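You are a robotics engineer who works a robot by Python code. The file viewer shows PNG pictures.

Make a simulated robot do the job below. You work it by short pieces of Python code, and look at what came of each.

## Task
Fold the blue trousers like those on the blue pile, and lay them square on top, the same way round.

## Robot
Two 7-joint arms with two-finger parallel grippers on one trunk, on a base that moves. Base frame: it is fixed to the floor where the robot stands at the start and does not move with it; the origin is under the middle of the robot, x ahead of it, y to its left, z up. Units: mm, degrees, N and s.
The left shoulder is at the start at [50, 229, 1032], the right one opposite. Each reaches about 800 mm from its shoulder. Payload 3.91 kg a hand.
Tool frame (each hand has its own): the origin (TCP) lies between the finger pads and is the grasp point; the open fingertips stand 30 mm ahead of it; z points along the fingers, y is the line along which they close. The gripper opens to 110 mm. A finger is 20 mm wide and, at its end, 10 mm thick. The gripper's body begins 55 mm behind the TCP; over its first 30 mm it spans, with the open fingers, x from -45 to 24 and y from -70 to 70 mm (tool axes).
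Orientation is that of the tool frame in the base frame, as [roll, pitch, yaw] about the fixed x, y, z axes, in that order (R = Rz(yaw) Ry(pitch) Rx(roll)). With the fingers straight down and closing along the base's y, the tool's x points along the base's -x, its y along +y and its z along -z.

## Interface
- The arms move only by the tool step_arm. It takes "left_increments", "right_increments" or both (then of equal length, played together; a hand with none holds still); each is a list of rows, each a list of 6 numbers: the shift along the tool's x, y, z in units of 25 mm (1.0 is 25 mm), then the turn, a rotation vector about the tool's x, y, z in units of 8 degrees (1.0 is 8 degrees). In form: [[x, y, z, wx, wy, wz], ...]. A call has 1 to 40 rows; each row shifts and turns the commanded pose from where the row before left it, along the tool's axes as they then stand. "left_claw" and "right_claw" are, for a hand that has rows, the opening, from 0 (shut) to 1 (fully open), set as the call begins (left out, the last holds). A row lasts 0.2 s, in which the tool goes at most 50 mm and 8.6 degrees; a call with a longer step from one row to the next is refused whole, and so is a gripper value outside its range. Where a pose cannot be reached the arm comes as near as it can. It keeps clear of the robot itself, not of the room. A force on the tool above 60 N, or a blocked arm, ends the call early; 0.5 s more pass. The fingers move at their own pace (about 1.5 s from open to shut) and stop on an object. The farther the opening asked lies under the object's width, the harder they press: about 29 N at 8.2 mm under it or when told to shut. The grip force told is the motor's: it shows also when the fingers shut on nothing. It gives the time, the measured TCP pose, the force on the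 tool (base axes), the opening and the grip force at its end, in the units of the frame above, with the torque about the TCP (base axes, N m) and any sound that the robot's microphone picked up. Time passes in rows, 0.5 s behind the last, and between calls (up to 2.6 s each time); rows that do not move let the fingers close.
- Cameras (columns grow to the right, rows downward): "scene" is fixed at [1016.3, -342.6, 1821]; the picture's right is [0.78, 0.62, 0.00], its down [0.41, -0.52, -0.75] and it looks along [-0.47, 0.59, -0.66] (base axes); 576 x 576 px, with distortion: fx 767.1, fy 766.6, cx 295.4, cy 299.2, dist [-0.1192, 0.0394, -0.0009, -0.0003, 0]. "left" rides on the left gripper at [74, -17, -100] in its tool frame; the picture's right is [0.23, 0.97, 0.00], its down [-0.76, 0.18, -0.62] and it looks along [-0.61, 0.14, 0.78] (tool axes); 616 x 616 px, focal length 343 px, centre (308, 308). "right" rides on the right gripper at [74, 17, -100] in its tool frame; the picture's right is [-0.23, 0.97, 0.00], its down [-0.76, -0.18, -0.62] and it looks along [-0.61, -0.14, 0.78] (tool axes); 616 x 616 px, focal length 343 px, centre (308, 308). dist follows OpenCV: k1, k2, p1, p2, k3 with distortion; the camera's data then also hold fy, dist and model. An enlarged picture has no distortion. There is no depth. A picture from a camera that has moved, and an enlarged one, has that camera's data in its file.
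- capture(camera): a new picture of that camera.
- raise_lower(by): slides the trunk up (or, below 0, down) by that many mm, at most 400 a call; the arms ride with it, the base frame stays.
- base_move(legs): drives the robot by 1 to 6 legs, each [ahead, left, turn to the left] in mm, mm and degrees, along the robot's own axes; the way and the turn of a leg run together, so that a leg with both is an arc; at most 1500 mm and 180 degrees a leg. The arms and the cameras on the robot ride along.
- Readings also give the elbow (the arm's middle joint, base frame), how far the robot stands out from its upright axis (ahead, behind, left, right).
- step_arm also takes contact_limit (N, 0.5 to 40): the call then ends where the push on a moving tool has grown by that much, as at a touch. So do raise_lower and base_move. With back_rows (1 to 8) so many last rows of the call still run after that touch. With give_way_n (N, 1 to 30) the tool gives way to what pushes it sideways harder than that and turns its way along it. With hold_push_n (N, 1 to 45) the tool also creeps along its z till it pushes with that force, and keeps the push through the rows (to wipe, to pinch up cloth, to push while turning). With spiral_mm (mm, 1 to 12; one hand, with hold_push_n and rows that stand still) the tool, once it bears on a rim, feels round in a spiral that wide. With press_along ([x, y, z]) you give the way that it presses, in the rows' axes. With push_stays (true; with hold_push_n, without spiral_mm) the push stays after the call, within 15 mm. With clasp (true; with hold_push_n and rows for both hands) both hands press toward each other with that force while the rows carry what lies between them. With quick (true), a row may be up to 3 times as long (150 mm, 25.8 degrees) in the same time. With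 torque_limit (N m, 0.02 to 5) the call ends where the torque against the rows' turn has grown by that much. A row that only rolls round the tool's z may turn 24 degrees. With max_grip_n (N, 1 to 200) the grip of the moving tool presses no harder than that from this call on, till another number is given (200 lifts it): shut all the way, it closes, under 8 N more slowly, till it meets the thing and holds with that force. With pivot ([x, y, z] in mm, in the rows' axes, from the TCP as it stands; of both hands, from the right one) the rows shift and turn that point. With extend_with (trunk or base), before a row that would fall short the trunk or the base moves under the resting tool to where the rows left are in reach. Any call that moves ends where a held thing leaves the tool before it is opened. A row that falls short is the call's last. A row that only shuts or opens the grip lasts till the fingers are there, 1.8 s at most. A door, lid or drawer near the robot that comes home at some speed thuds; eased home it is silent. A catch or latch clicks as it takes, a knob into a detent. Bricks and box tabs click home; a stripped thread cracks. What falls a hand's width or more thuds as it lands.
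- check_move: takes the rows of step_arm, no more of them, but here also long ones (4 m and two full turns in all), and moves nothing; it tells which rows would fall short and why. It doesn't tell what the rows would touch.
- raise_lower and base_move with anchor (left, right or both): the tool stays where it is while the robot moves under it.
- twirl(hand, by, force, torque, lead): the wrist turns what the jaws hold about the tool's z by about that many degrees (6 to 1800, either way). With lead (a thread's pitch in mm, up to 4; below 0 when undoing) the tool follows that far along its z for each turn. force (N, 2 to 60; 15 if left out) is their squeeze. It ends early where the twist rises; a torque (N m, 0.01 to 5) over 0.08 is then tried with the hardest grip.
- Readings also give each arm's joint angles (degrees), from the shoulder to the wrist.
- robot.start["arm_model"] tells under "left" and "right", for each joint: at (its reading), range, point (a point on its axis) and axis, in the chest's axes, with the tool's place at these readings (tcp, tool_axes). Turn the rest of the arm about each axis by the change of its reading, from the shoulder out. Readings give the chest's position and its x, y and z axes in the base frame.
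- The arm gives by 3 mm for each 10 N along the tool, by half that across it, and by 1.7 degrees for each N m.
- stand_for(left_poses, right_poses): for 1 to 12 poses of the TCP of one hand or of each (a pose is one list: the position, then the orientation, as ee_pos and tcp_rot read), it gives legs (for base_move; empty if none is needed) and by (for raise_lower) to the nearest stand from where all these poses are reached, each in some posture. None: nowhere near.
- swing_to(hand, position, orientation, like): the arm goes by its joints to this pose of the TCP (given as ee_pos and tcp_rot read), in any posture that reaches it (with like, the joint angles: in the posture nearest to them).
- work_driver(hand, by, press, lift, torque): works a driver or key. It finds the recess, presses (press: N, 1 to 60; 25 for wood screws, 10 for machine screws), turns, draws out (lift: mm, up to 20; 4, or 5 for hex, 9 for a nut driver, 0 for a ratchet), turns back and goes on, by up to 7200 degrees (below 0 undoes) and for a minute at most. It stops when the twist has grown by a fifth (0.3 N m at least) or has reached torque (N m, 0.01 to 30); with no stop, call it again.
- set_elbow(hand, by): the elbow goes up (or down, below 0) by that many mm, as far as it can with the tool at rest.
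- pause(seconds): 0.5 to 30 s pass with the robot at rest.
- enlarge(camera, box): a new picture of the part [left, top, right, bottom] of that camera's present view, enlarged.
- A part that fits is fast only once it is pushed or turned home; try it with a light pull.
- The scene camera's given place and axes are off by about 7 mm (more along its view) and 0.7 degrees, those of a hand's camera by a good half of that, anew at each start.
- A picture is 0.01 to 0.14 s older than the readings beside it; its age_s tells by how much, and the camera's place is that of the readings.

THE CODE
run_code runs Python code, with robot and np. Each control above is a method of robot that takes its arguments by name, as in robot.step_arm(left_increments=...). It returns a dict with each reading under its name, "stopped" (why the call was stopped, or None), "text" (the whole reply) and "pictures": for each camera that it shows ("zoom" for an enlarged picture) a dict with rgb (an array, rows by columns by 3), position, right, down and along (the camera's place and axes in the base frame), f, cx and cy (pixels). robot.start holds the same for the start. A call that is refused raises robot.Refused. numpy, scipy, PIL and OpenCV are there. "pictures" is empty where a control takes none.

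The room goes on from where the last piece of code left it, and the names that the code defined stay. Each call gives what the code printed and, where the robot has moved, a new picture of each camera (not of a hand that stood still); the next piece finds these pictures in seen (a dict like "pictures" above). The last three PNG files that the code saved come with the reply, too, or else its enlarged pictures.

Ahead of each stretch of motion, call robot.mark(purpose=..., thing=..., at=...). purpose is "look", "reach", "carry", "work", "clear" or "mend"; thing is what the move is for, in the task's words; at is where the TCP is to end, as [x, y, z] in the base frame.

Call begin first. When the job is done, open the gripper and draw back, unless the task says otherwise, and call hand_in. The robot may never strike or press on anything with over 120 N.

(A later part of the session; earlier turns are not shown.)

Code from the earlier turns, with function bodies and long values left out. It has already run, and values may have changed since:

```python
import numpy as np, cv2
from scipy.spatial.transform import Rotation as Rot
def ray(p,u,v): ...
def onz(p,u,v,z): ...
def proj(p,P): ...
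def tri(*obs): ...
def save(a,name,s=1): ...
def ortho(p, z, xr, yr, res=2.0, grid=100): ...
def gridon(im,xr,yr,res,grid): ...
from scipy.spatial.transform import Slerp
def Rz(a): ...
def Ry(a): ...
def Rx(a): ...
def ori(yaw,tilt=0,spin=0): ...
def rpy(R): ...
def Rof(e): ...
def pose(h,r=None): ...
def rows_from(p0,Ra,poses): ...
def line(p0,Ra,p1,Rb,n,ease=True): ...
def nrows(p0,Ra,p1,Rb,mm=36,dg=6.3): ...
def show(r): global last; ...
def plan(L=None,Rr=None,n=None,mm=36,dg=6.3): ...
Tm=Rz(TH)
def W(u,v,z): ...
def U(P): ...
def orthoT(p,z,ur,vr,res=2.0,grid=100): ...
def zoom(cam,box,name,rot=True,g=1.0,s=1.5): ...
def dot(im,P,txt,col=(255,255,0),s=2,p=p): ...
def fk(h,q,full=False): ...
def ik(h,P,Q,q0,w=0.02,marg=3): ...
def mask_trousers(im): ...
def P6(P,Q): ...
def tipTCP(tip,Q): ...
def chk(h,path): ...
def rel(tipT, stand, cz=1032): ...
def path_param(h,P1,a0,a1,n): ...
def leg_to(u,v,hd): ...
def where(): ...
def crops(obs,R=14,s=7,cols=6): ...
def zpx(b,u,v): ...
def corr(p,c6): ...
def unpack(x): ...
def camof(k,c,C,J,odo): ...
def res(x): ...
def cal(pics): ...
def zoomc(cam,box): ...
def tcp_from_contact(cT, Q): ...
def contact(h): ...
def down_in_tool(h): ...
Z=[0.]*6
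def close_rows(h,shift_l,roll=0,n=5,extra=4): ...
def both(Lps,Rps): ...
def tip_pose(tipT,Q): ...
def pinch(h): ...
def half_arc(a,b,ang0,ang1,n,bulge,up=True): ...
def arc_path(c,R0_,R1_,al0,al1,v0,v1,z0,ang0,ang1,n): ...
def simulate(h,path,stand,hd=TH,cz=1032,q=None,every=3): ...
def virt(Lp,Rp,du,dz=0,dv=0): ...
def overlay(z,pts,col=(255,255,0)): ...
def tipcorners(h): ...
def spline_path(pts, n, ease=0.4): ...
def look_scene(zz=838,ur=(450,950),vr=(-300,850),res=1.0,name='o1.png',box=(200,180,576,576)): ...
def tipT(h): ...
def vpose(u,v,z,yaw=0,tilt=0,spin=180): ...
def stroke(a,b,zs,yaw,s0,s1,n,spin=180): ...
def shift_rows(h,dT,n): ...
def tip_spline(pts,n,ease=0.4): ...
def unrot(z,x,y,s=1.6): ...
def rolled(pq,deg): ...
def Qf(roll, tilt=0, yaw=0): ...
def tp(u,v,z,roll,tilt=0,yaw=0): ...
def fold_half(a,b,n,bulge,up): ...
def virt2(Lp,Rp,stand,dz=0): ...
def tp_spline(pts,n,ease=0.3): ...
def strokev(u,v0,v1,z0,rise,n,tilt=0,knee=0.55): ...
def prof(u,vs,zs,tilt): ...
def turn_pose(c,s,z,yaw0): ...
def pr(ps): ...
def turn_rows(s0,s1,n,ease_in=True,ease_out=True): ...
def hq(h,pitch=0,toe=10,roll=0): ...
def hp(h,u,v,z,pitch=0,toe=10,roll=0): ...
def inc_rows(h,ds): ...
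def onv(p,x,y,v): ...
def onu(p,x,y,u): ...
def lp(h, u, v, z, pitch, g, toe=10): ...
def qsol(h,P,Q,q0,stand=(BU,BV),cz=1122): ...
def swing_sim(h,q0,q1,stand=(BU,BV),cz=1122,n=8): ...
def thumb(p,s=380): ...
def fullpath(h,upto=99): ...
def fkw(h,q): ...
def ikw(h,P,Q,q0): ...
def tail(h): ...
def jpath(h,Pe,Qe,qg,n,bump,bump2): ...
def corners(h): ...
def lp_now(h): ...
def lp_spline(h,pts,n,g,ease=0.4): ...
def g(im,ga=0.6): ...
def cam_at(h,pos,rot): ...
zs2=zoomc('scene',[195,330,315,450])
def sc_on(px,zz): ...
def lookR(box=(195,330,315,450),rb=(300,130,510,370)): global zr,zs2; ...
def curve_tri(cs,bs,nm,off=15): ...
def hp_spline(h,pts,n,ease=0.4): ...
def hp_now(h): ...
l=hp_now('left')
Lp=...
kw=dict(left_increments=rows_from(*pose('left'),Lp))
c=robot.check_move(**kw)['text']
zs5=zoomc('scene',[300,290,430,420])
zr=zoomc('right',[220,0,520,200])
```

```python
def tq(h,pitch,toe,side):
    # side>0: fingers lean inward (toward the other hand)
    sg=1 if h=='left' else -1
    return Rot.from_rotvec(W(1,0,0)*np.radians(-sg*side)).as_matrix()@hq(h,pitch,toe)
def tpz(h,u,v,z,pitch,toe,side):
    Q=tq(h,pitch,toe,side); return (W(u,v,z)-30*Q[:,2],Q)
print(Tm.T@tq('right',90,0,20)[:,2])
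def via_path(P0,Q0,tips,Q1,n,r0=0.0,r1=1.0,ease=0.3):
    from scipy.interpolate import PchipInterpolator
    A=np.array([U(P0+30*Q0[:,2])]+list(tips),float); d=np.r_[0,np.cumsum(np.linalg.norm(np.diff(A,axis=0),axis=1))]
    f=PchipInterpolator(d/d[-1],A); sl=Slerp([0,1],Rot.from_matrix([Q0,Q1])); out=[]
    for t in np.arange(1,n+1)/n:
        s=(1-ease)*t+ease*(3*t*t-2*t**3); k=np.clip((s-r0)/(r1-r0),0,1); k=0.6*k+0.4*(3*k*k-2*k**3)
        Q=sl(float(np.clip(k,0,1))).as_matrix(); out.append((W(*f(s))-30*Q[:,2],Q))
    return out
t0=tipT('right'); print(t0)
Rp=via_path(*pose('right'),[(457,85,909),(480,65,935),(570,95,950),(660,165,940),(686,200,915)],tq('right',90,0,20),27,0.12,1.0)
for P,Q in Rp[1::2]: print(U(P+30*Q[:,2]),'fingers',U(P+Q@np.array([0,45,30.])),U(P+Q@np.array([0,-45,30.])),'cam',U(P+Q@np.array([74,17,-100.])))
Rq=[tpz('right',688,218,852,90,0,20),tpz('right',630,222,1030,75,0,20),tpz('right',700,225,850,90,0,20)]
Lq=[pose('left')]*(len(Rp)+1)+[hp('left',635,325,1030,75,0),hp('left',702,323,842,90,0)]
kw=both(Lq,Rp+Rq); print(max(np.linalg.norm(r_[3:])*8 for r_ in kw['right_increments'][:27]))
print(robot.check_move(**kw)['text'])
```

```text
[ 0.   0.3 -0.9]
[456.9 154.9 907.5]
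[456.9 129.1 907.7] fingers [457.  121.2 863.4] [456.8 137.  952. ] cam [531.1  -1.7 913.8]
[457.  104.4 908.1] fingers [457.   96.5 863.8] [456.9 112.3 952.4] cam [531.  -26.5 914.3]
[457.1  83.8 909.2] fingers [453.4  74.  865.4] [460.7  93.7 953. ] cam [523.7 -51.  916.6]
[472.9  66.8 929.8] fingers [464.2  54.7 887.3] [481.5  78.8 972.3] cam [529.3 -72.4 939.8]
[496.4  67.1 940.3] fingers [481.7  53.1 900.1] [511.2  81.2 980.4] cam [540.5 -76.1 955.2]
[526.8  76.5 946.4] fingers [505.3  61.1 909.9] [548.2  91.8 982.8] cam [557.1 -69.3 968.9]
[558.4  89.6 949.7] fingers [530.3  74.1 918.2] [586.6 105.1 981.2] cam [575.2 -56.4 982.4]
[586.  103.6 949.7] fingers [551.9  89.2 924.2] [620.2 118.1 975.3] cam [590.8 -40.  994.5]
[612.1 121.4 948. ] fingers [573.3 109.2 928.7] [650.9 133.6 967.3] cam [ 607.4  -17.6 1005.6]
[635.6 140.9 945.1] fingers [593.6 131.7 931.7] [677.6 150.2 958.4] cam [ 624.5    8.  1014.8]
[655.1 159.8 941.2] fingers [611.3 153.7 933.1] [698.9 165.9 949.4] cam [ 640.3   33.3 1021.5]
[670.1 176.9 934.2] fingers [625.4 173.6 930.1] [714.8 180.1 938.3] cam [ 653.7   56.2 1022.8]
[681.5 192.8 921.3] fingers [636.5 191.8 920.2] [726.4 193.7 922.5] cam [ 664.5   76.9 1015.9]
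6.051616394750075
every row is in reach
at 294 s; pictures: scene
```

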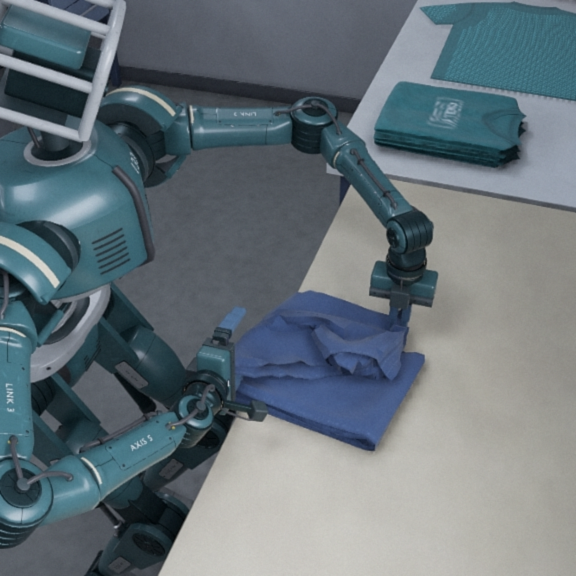

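```python
robot.mark(purpose='mend',thing='right end of the waistband of the blue trousers',at=[float(x) for x in tpz('right',688,218,852,90,0,20)[0]])
r=robot.step_arm(right_increments=rows_from(*pose('right'),Rp),right_claw=0.73); show(r); print(tipT('right'))
lookR(box=(190,230,470,510),rb=(100,0,516,416))
```

```text
stopped: None t 300.1
left [544.9, 547.3, 872.5] [-180.0, -0.1, 110.5] F [0.5, -1.0, 1.8] gap 8.0 gf 23.0 
    q [88.7, 26.6, -99.8, 72.6, 92.0, -79.8, -44.1] el [269.9, 655.9, 1114.8]
right [578.1, 416.7, 942.2] [180.0, 20.2, -69.5] F [-0.2, 0.4, 0.4] gap 80.6 gf 0.1 
    q [111.9, 5.8, -129.6, 69.6, -36.8, 52.5, 129.6] el [485.1, 99.8, 1229.0]
base [76.8, 210.5, 20.6] chest [77.9, 209.7, 1125.1] out [610.0, 300.0, 420.0, 320.0]
  * right joints allow a turn about the tool's z of [50.0, -310.0]
[687.1 199.4 914. ]
at 300 s; pictures: scene, right, z1.png, z2.png
```

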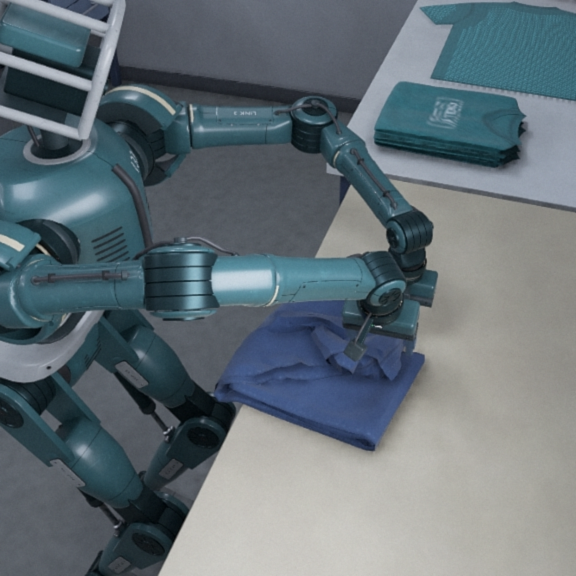

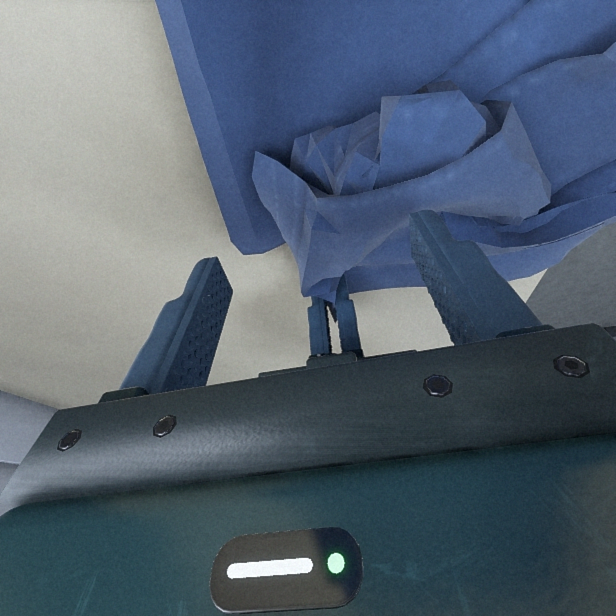

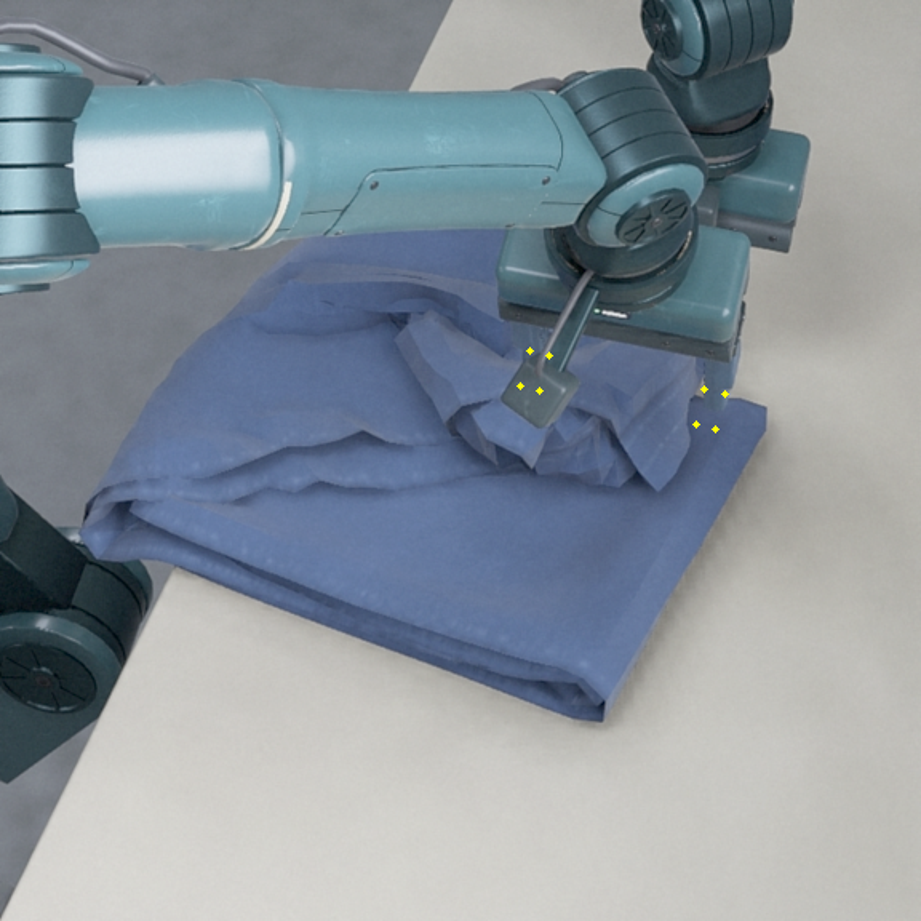

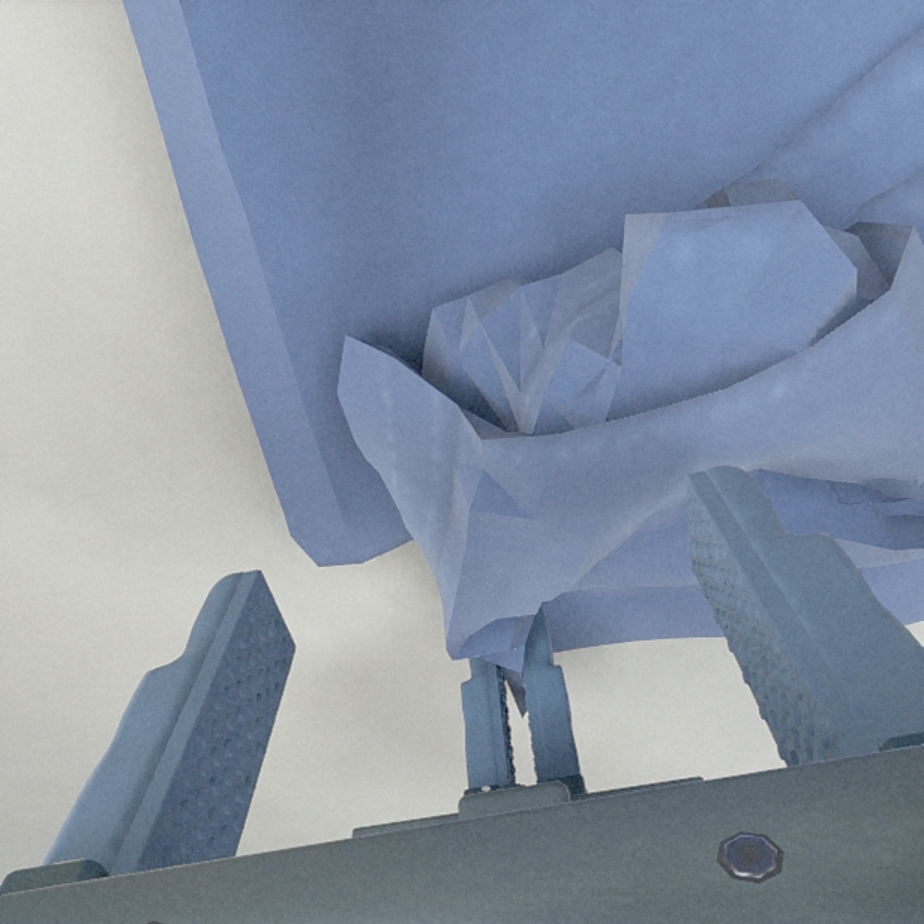

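```python
for nm,a,b in [('top corner',(643,640),(347,337)),('top junction',(562,525),(482,438)),('2nd band bend',(555,630),(432,307)),('2nd tip',(370,592),(627,215)),('2nd kink',(410,492),(620,365)),('2nd band top',(518,490),(520,430)),('top seam mid',(350,437),(700,400)),('top hip',(215,452),(890,295))]:
    t=tri((zs5,a[0]/1.6,a[1]/1.6),(zr,b[0]/1.5,b[1]/1.5)); print(nm,U(t[0]),t[1])
print([np.round(U(p)) for p in corners('right')])
```

```text
top corner [710.7 189.5 853. ] [2.4, 2.4]
top junction [685.  222.1 854.4] [0.4, 0.4]
2nd band bend [690.  186.1 854.3] [1.9, 1.9]
2nd tip [651.8 158.3 885.8] [0.3, 0.3]
2nd kink [660.3 155.3 925.1] [0.3, 0.3]
2nd band top [675.5 204.9 878.2] [2.0, 2.0]
top seam mid [637.1 199.2 888.8] [2.7, 2.7]
top hip [608.3 180.3 894.5] [1.8, 1.8]
[array([727., 209., 917.]), array([737., 209., 917.]), array([647., 209., 917.]), array([637., 209., 917.]), array([727., 190., 911.]), array([737., 190., 911.]), array([647., 190., 911.]), array([637., 190., 911.])]
at 300 s; pictures: none, as the robot has not moved
```

```python
Rp=line(*pose('right'),*tpz('right',689,222,855,90,0,20),5)
r=robot.step_arm(right_increments=rows_from(*pose('right'),Rp),right_claw=0.62); show(r)
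save(g(robot.capture(camera='right')['pictures']['right']['rgb']),'z3.png')
if abs(r['right_force'][2])<4:
    r=robot.step_arm(right_increments=[Z]*6,right_claw=0.0,max_grip_n=22); show(r)
zr=zoomc('right',[160,60,520,420]); save(g(zr['rgb']),'z2.png',1.3)
```

```text
stopped: None t 301.5
left [544.8, 547.4, 872.6] [-180.0, -0.1, 110.5] F [0.7, -0.8, 1.4] gap 8.0 gf 23.2 
    q [88.8, 26.6, -99.8, 72.7, 92.0, -79.9, -44.1] el [269.9, 655.9, 1114.8]
right [571.0, 438.5, 882.8] [179.9, 19.6, -69.5] F [0.1, -0.1, 0.8] gap 67.7 gf 0.1 
    q [103.6, 1.7, -128.7, 64.5, -41.9, 49.6, 131.3] el [487.9, 125.0, 1185.1]
base [76.8, 210.5, 20.6] chest [77.9, 209.6, 1124.0] out [610.0, 300.0, 420.0, 300.0]
  * right joints allow a turn about the tool's z of [50.0, -310.0]
stopped: None t 304.9
left [544.8, 547.3, 872.6] [-180.0, -0.1, 110.5] F [0.9, -0.7, 1.4] gap 8.0 gf 23.3 
    q [88.8, 26.7, -99.8, 72.7, 92.0, -79.9, -44.1] el [269.9, 655.9, 1114.8]
right [571.0, 438.7, 883.2] [179.8, 19.8, -69.8] F [-0.4, 0.5, 1.1] gap 6.7 gf 20.8 
    q [103.6, 1.7, -128.6, 64.4, -41.8, 49.6, 131.5] el [487.9, 125.0, 1185.1]
base [76.8, 210.5, 20.6] chest [77.9, 209.5, 1124.0] out [610.0, 300.0, 420.0, 300.0]
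  * right joints allow a turn about the tool's z of [50.0, -310.0]
at 305 s; pictures: scene, right, z3.png, z2.png
```

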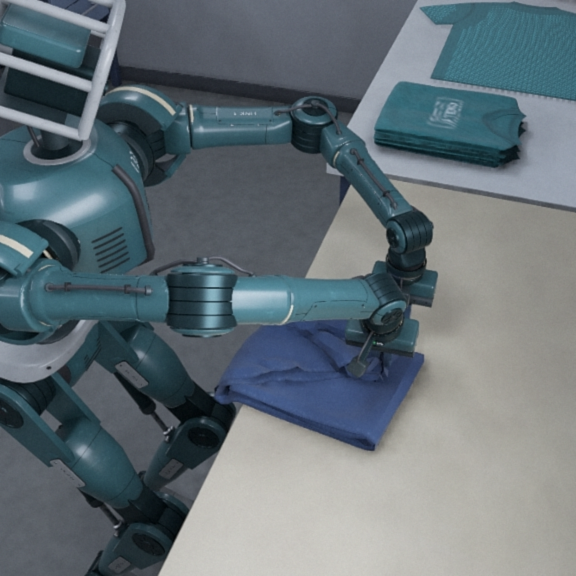

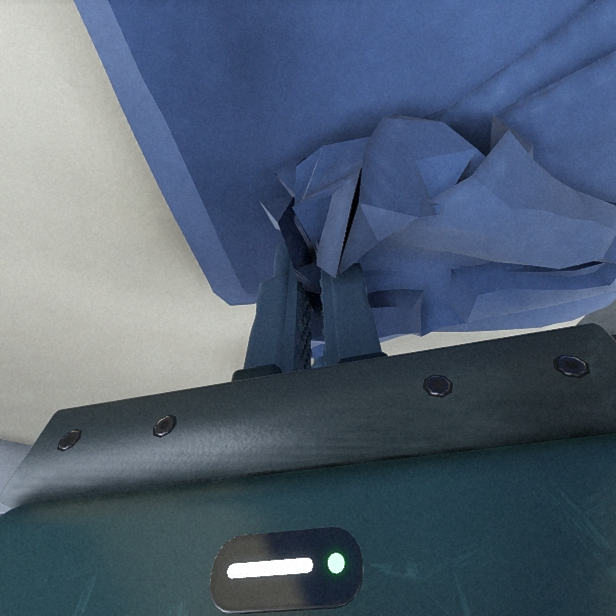

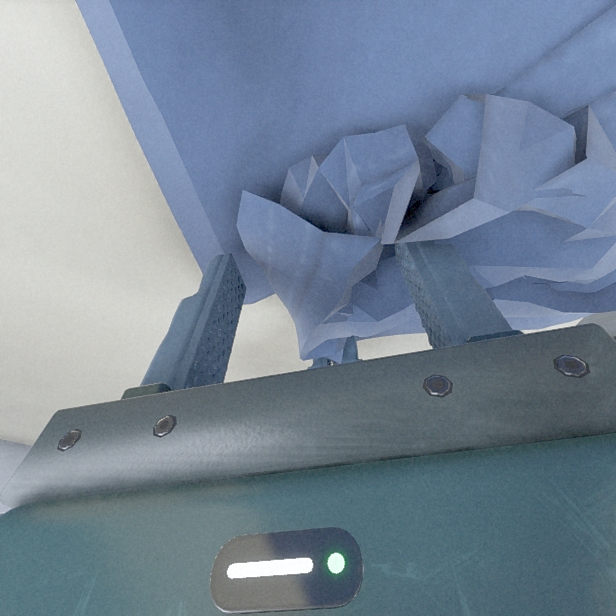

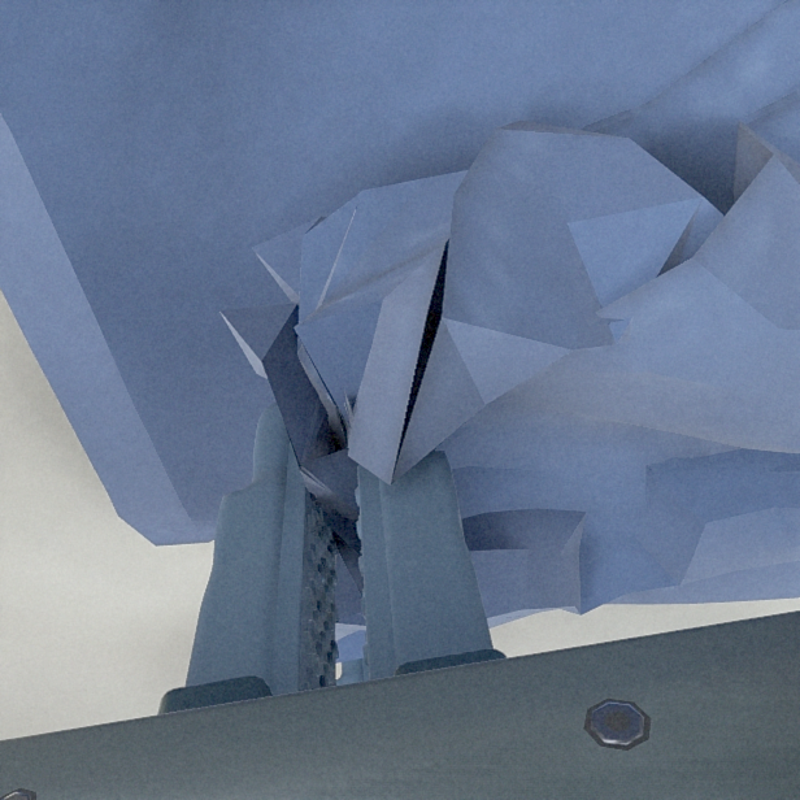

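```python
l=hp_now('left')
Lp=hp_spline('left',[l,(700,323,890,90,0),(680,324,965,86,0)],8,0.5)
Rp=via_path(*pose('right'),[(690,220,895),(676,216,967)],tq('right',86,0,20),8,ease=0.5)
kw=both(Lp,Rp); print(robot.check_move(**kw)['text'])
robot.mark(purpose='mend',thing='waist part of the blue trousers (spread it)',at=[float(x) for x in Lp[-1][0]])
r=robot.step_arm(**kw); show(r); print(tipT('left'),tipT('right'))
lookR(box=(190,230,470,510),rb=(100,0,616,416))
```

```text
every row is in reach
stopped: None t 306.9
left [522.8, 540.0, 994.3] [176.1, -0.1, 110.3] F [0.8, -1.2, -0.8] gap 8.0 gf 23.3 
    q [100.3, 32.2, -94.7, 84.4, 95.5, -89.4, -38.2] el [244.9, 674.9, 1171.9]
right [560.3, 427.0, 994.6] [-175.9, 20.3, -69.7] F [-1.3, 1.0, -0.7] gap 6.7 gf 20.7 
    q [118.6, 6.7, -126.2, 75.5, -40.9, 51.9, 138.0] el [472.0, 90.9, 1262.9]
base [76.8, 210.5, 20.6] chest [78.3, 209.7, 1124.7] out [580.0, 300.0, 440.0, 320.0]
  * left joints allow a turn about the tool's z of [130.0, -210.0]
  * right joints allow a turn about the tool's z of [50.0, -320.0]
[680.3 323.9 964.4] [676.2 215.3 966.5]
at 307 s; pictures: scene, right, left, z1.png, z2.png
```

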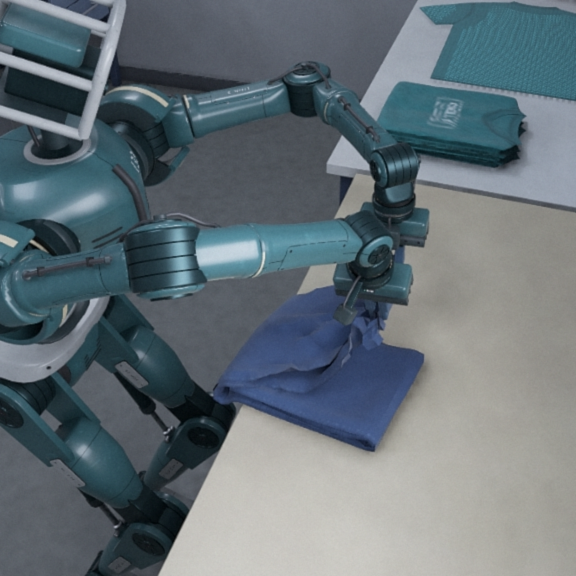

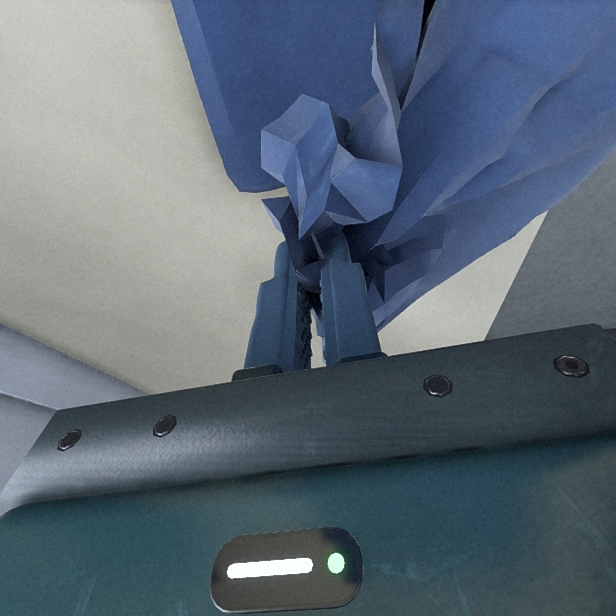

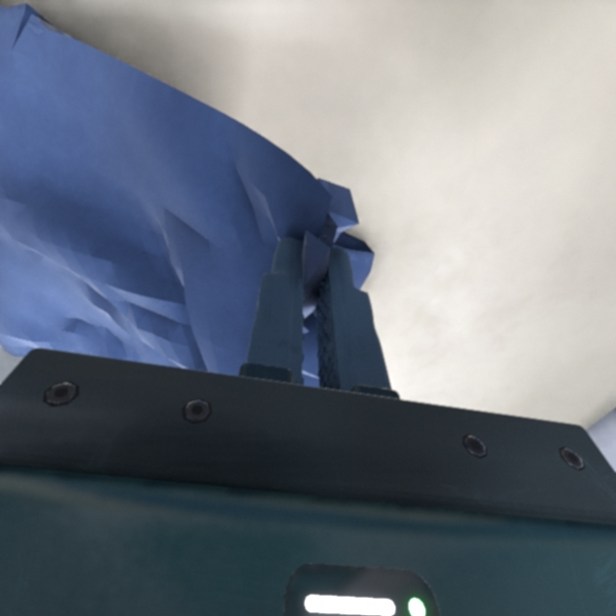

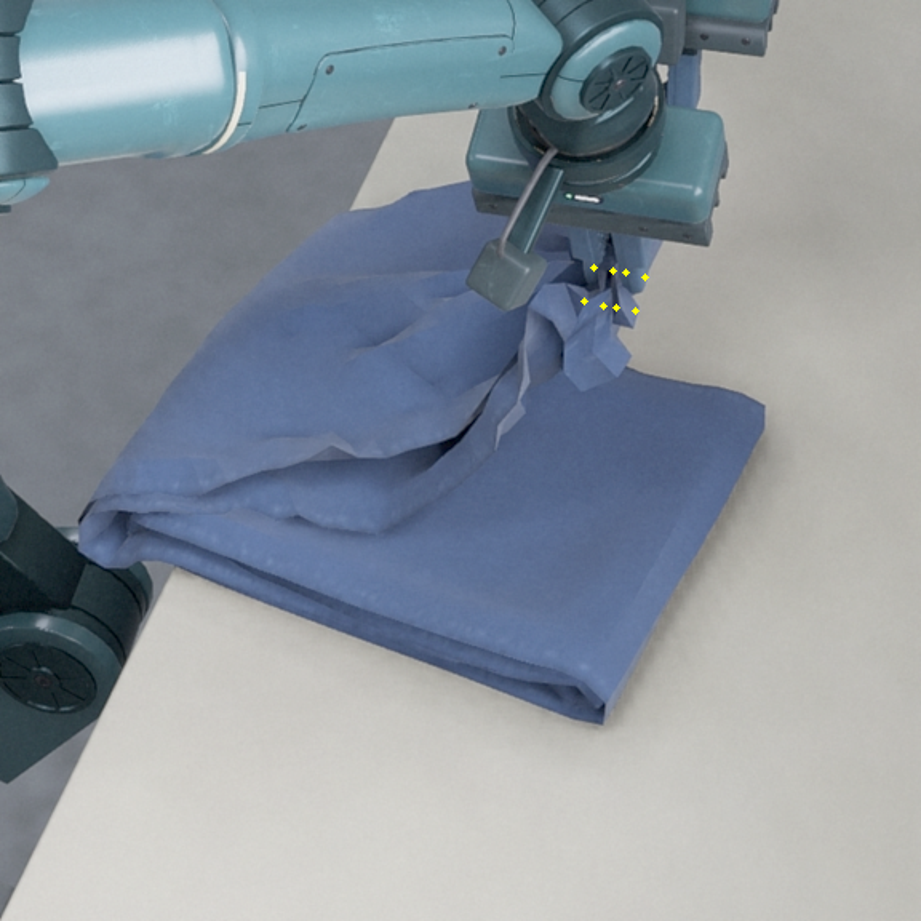

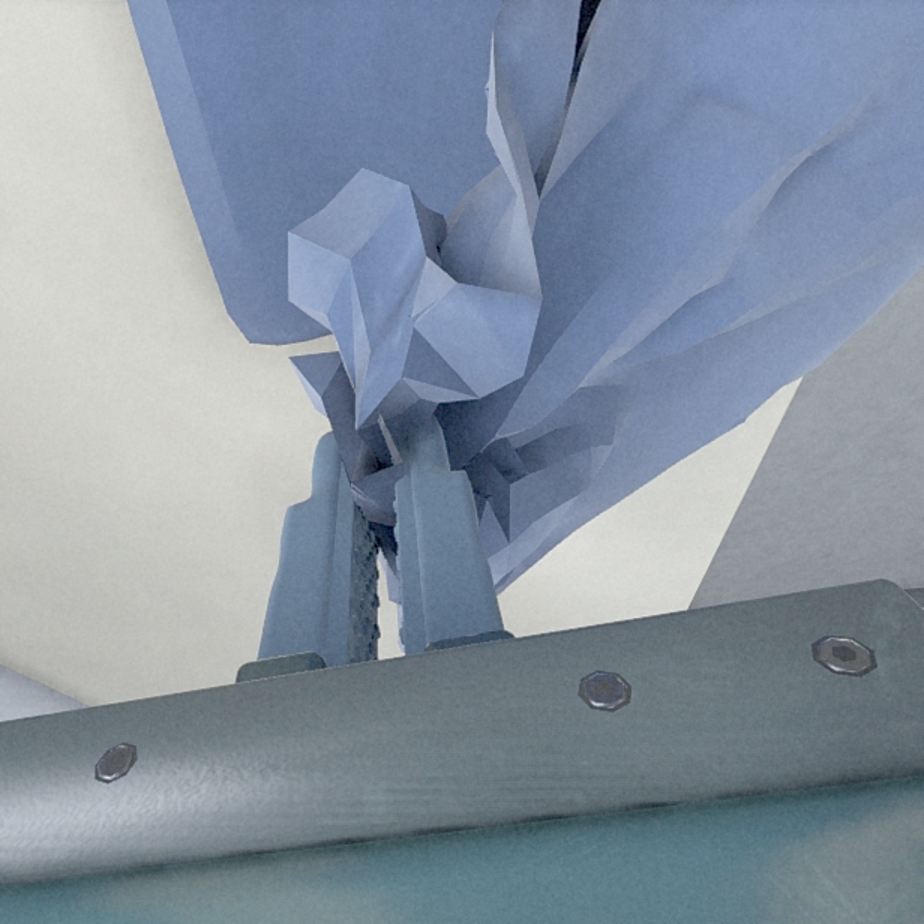

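```python
l=hp_now('left')
Lp=hp_spline('left',[l,(660,323,1010,84,0),(628,322,1052,80,0)],7,0.5)
Rp=via_path(*pose('right'),[(666,218,1018),(640,219,1068)],tq('right',80,0,20),7,ease=0.5)
kw=both(Lp,Rp); c=robot.check_move(**kw)['text']; print(c)
if c.startswith('every'):
    r=robot.step_arm(**kw); show(r); print(tipT('left'),tipT('right'))
    lookR(box=(190,200,470,480),rb=(100,0,616,416))
```

```text
every row is in reach
stopped: None t 309.1
left [471.3, 519.4, 1081.0] [169.9, 0.1, 110.5] F [1.2, -0.2, -0.3] gap 8.0 gf 23.1 
    q [109.8, 38.3, -89.8, 99.4, 98.5, -94.8, -28.6] el [208.0, 691.0, 1212.1]
right [522.0, 417.7, 1096.1] [-170.5, 19.6, -69.6] F [-0.5, 0.1, -1.5] gap 6.7 gf 21.2 
    q [133.6, 8.9, -123.4, 84.3, -39.8, 54.5, 146.5] el [433.0, 64.0, 1331.0]
base [76.9, 210.5, 20.6] chest [78.4, 209.7, 1125.2] out [540.0, 300.0, 470.0, 330.0]
  * left joints allow a turn about the tool's z of [140.0, -200.0]
  * right joints allow a turn about the tool's z of [50.0, -330.0]
[ 628.1  322.5 1051.5] [ 639.8  219.5 1068.2]
at 310 s; pictures: scene, right, left, z1.png, z2.png
```

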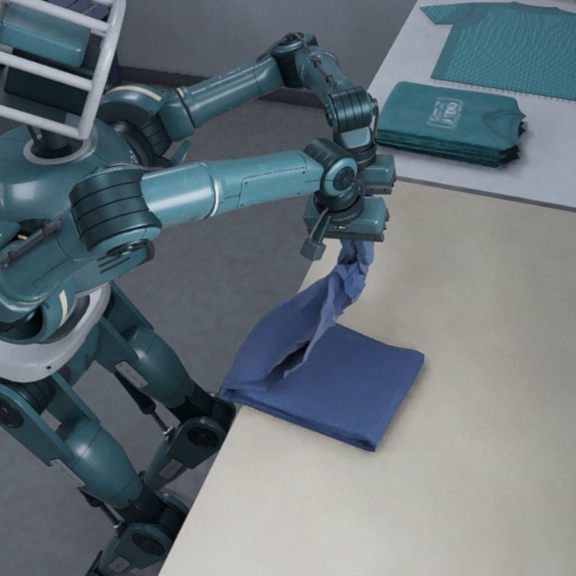

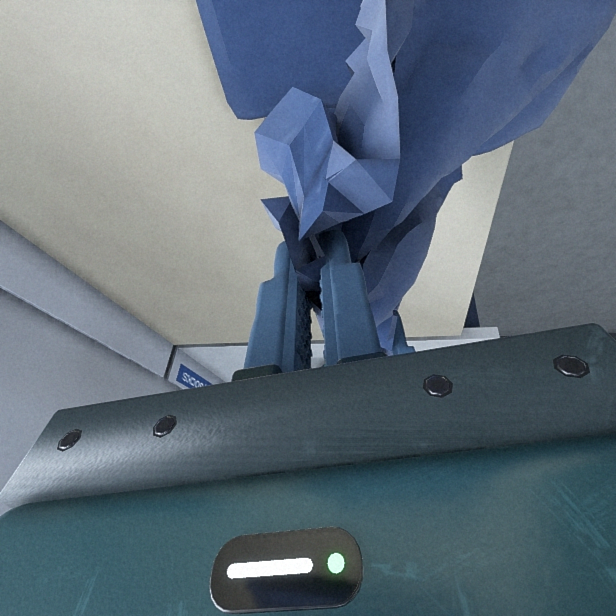

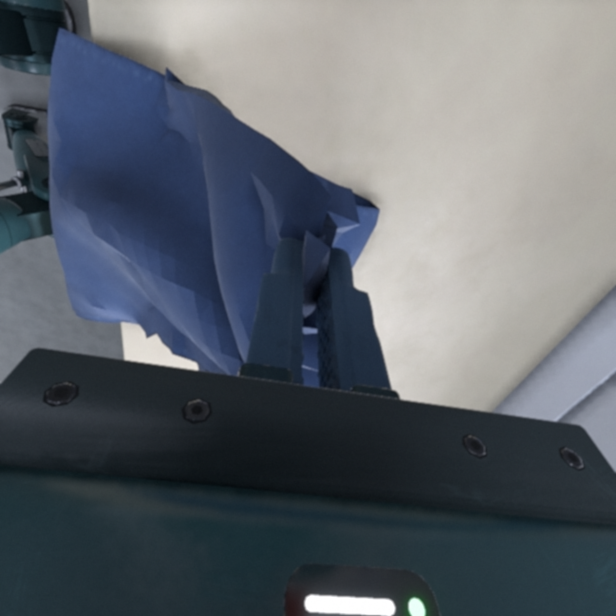

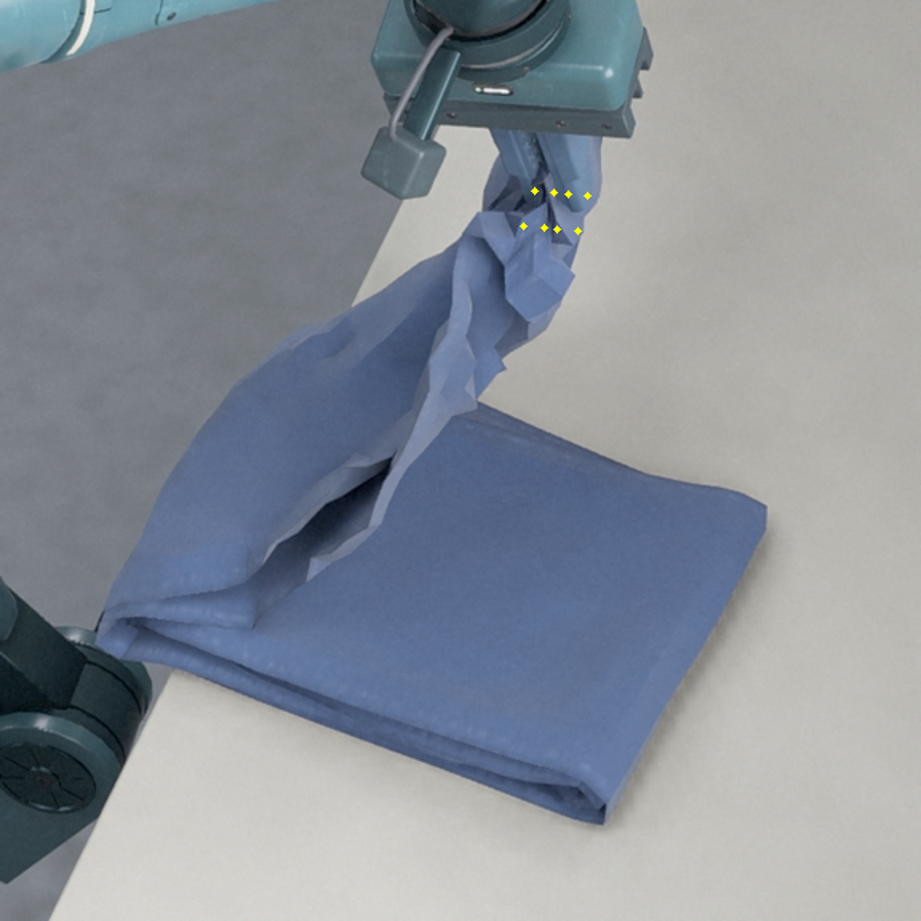

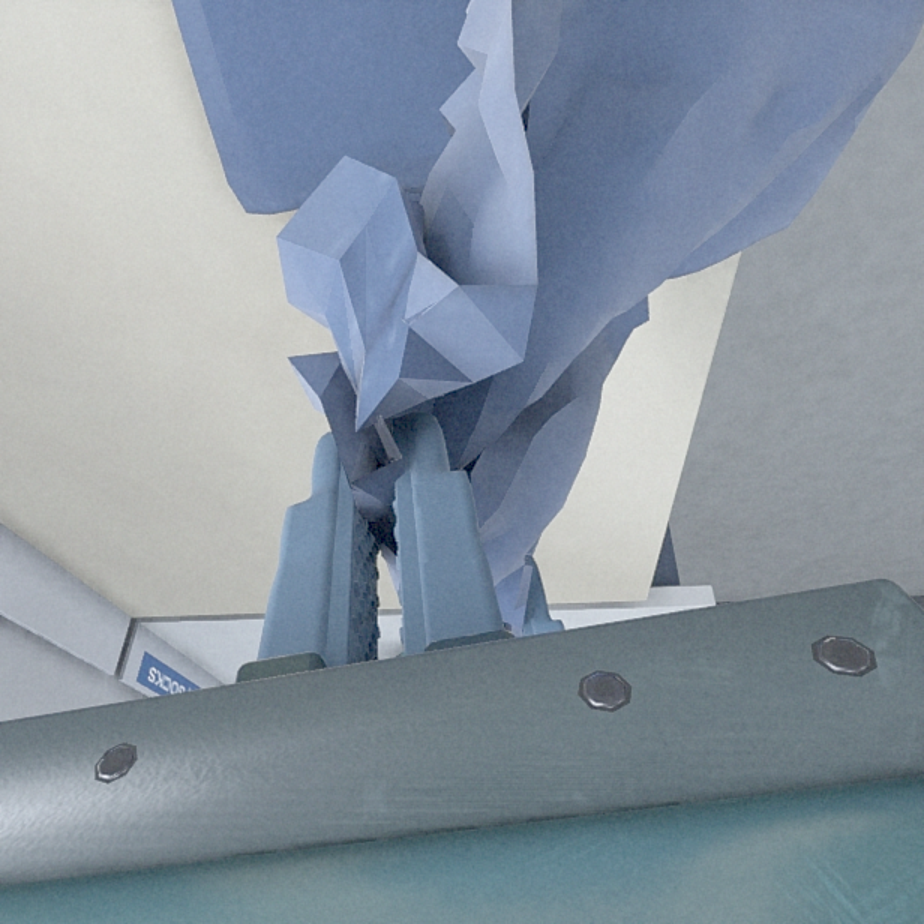

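```python
l=hp_now('left')
Lp=hp_spline('left',[l,(668,308,1005,84,0),(696,305,935,88,0),(704,316,875,90,0),(704,322,843,90,0)],14,0.5)
Rp=via_path(*pose('right'),[(680,205,1018),(708,202,945),(716,213,885),(716,218,853)],tq('right',90,0,20),14,ease=0.5)
print([round(float(np.linalg.norm(a[0]+30*a[1][:,2]-b[0]-30*b[1][:,2]))) for a,b in zip(Lp,Rp)])
kw=both(Lp,Rp); c=robot.check_move(**kw)['text']; print(c)
if c.startswith('every'):
    robot.mark(purpose='work',thing='waist part of the blue trousers (fold it back over)',at=[float(x) for x in Lp[-1][0]])
    r=robot.step_arm(**kw); show(r); print(tipT('left'),tipT('right'))
    lookR(box=(190,230,470,510),rb=(100,0,616,416))
```

```text
[105, 105, 105, 104, 104, 104, 104, 104, 105, 105, 104, 105, 105, 105]
every row is in reach
stopped: None t 312.8
left [547.6, 546.9, 874.8] [179.7, 0.1, 110.5] F [2.2, -1.0, 3.0] gap 8.0 gf 23.0 
    q [88.5, 26.4, -99.1, 72.1, 91.7, -80.1, -44.4] el [271.0, 655.1, 1114.0]
right [599.9, 445.6, 882.6] [-179.3, 20.1, -69.5] F [-0.5, 0.7, 2.1] gap 6.6 gf 20.0 
    q [99.7, 0.0, -126.6, 54.4, -41.9, 54.0, 126.6] el [488.0, 134.9, 1165.1]
base [76.9, 210.5, 20.6] chest [77.6, 209.3, 1124.6] out [630.0, 300.0, 420.0, 300.0]
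  * left joints allow a turn about the tool's z of [120.0, -220.0]
  * right joints allow a turn about the tool's z of [50.0, -300.0]
[704.  321.7 844.8] [717.9 218.9 854.4]
at 313 s; pictures: scene, right, left, z1.png, z2.png
```

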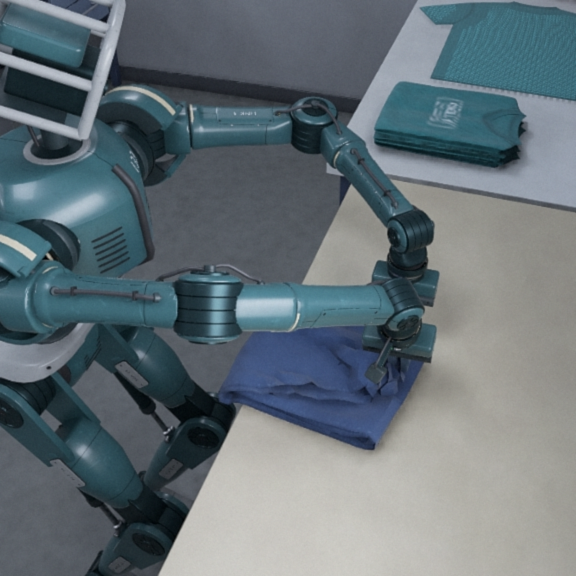

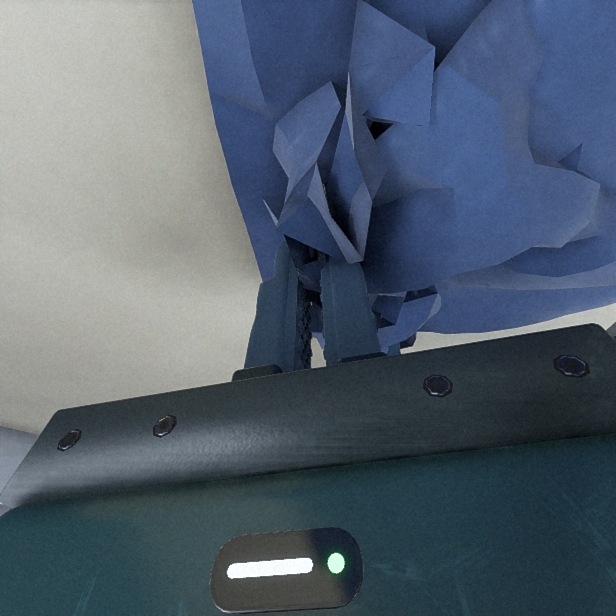

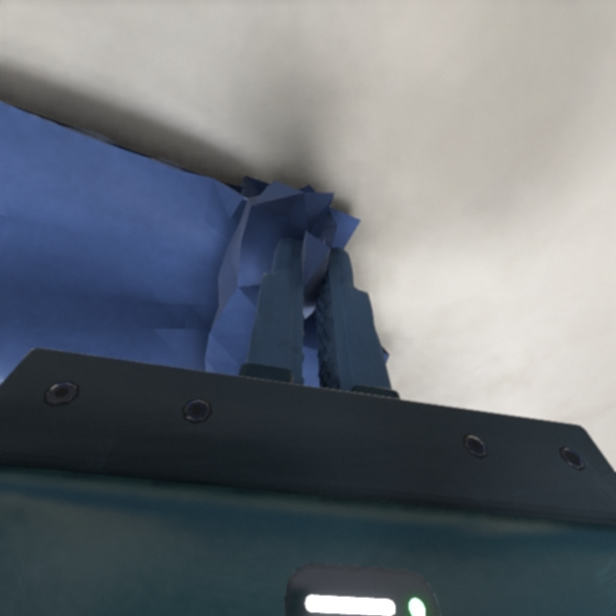

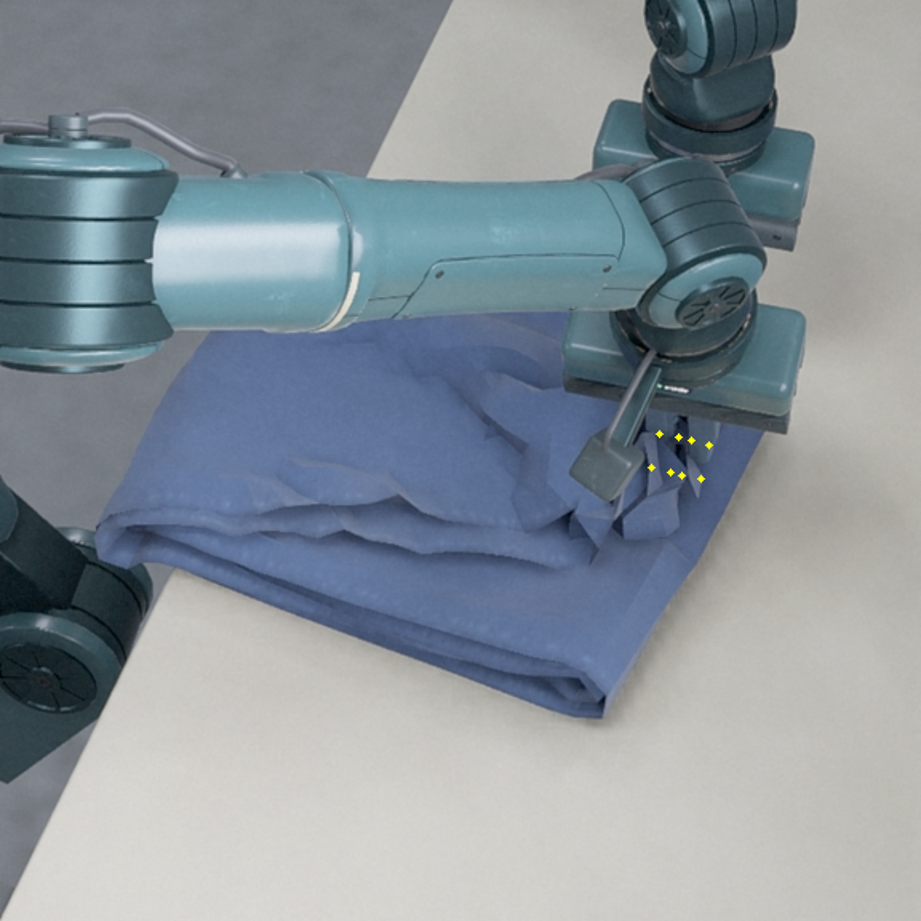

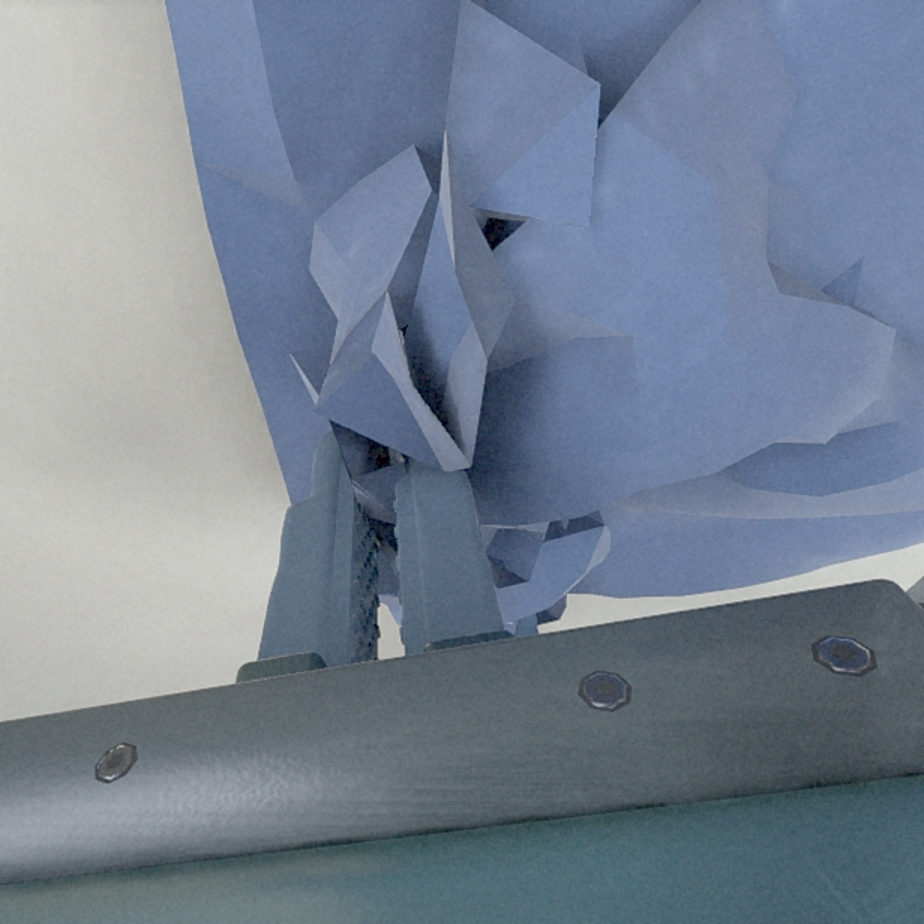

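```python
zs6=zoomc('scene',[205,355,285,435]); save(255*(zs6['rgb']/255)**0.5,'z1.png',1.5)
e=U(onz(zs2,170/1.6,568/1.6,828.5)); fc=U(onz(zs2,603/1.6,714/1.6,834)); print('edge crossing',e,'far corner',fc,np.linalg.norm((e-fc)[:2]))
for px in [(128,566),(99,556),(96,530),(112,512),(150,528)]:
    print(px,[onv(zs2,px[0]/1.6,px[1]/1.6,v) for v in (90,100)])
zl=zoomc('left',[0,40,400,440]); save(255*(zl['rgb']/255)**0.55,'z2.png',1.4)
```

```text
edge crossing [480.8  87.  828.5] far corner [716.   60.3 834. ] 236.7624534177737
(128, 566) [array([455.5,  90. , 817.6]), array([450.6, 100. , 804.6])]
(99, 556) [array([439.3,  90. , 819.9]), array([434.2, 100. , 806.9])]
(96, 530) [array([439.4,  90. , 840.5]), array([434.2, 100. , 827.7])]
(112, 512) [array([449.6,  90. , 858. ]), array([444.6, 100. , 845.5])]
(150, 528) [array([470.1,  90. , 852.7]), array([465.4, 100. , 840.1])]
at 313 s; pictures: z1.png, z2.png
```

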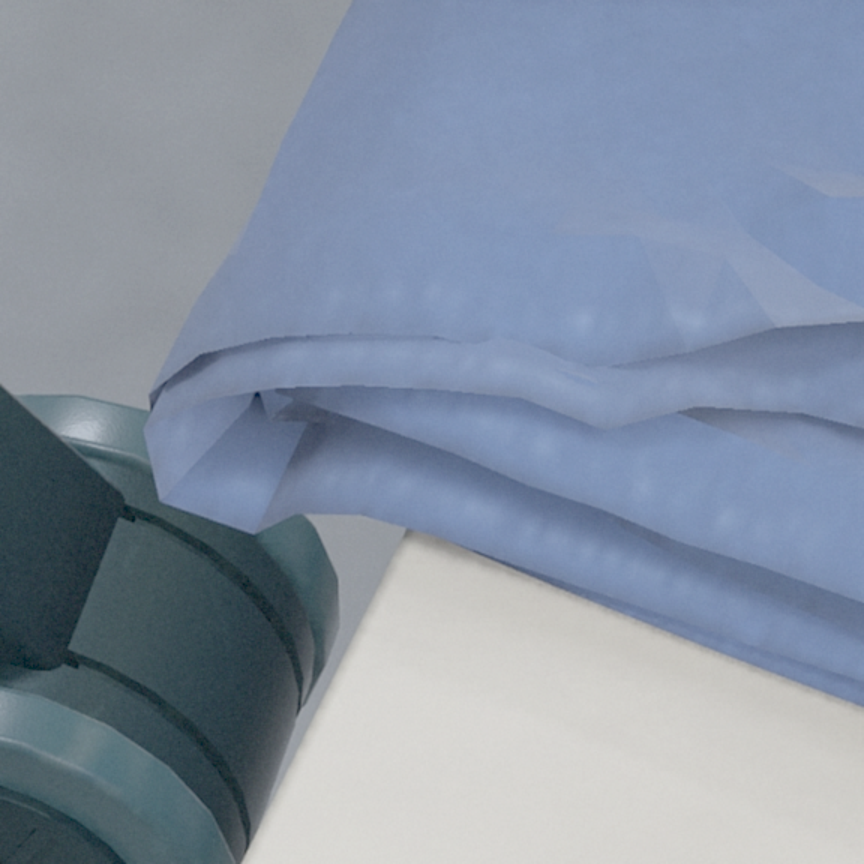

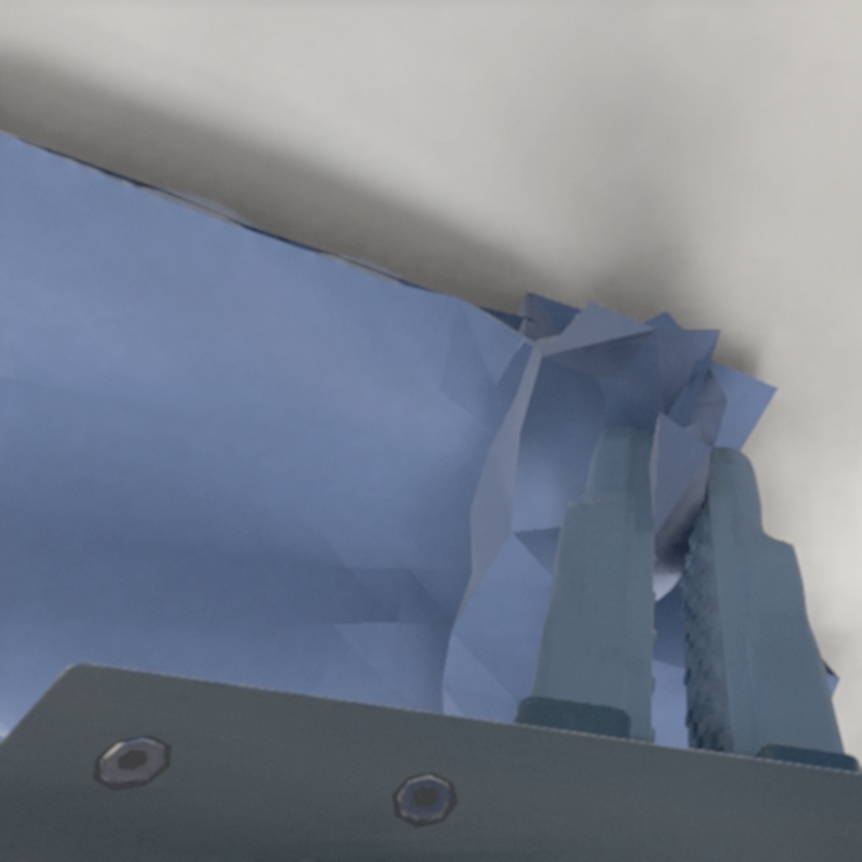

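```python
l=hp_now('left')
Lp=hp_spline('left',[l,(700,322,900,90,0),(650,324,1015,86,0),(540,330,1082,80,0),(425,338,1078,80,0)],18,0.4)
Rp=via_path(*pose('right'),[(705,219,905),(645,221,1012),(530,227,1072),(412,235,1068)],tq('right',82,0,20),18,ease=0.4)
print([round(float(np.linalg.norm(a[0]+30*a[1][:,2]-b[0]-30*b[1][:,2]))) for a,b in zip(Lp,Rp)])
kw=both(Lp,Rp); c=robot.check_move(**kw)['text']; print(c)
if c.startswith('every'):
    robot.mark(purpose='mend',thing='waist part of the blue trousers (set the fold back)',at=[float(x) for x in Lp[-1][0]])
    r=robot.step_arm(**kw); show(r); print(tipT('left'),tipT('right'))
    lookR(box=(150,200,450,500),rb=(100,0,616,416))
```

```text
[104, 104, 103, 103, 103, 103, 103, 103, 103, 104, 104, 104, 104, 104, 104, 104, 104, 104]
every row is in reach
stopped: None t 317.5
left [276.6, 464.4, 1107.7] [170.5, -0.3, 110.2] F [1.1, 0.1, -1.1] gap 8.0 gf 23.7 
    q [122.8, 52.4, -80.9, 136.1, 120.0, -98.3, -3.3] el [123.0, 719.9, 1238.1]
right [304.8, 352.9, 1097.3] [-172.4, 20.1, -69.4] F [0.1, 0.0, -0.5] gap 6.6 gf 20.8 
    q [158.7, 11.0, -115.3, 123.4, -32.8, 39.0, 172.0] el [332.2, 15.9, 1408.1]
base [76.8, 210.5, 20.6] chest [78.0, 209.6, 1124.5] out [320.0, 300.0, 520.0, 340.0]
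  * left joints allow a turn about the tool's z of [170.0, -190.0]
  * right joints allow a turn about the tool's z of [20.0, -360.0]
[ 426.1  339.  1078.1] [ 412.6  234.8 1069.4]
at 318 s; pictures: scene, right, left, z1.png, z2.png
```

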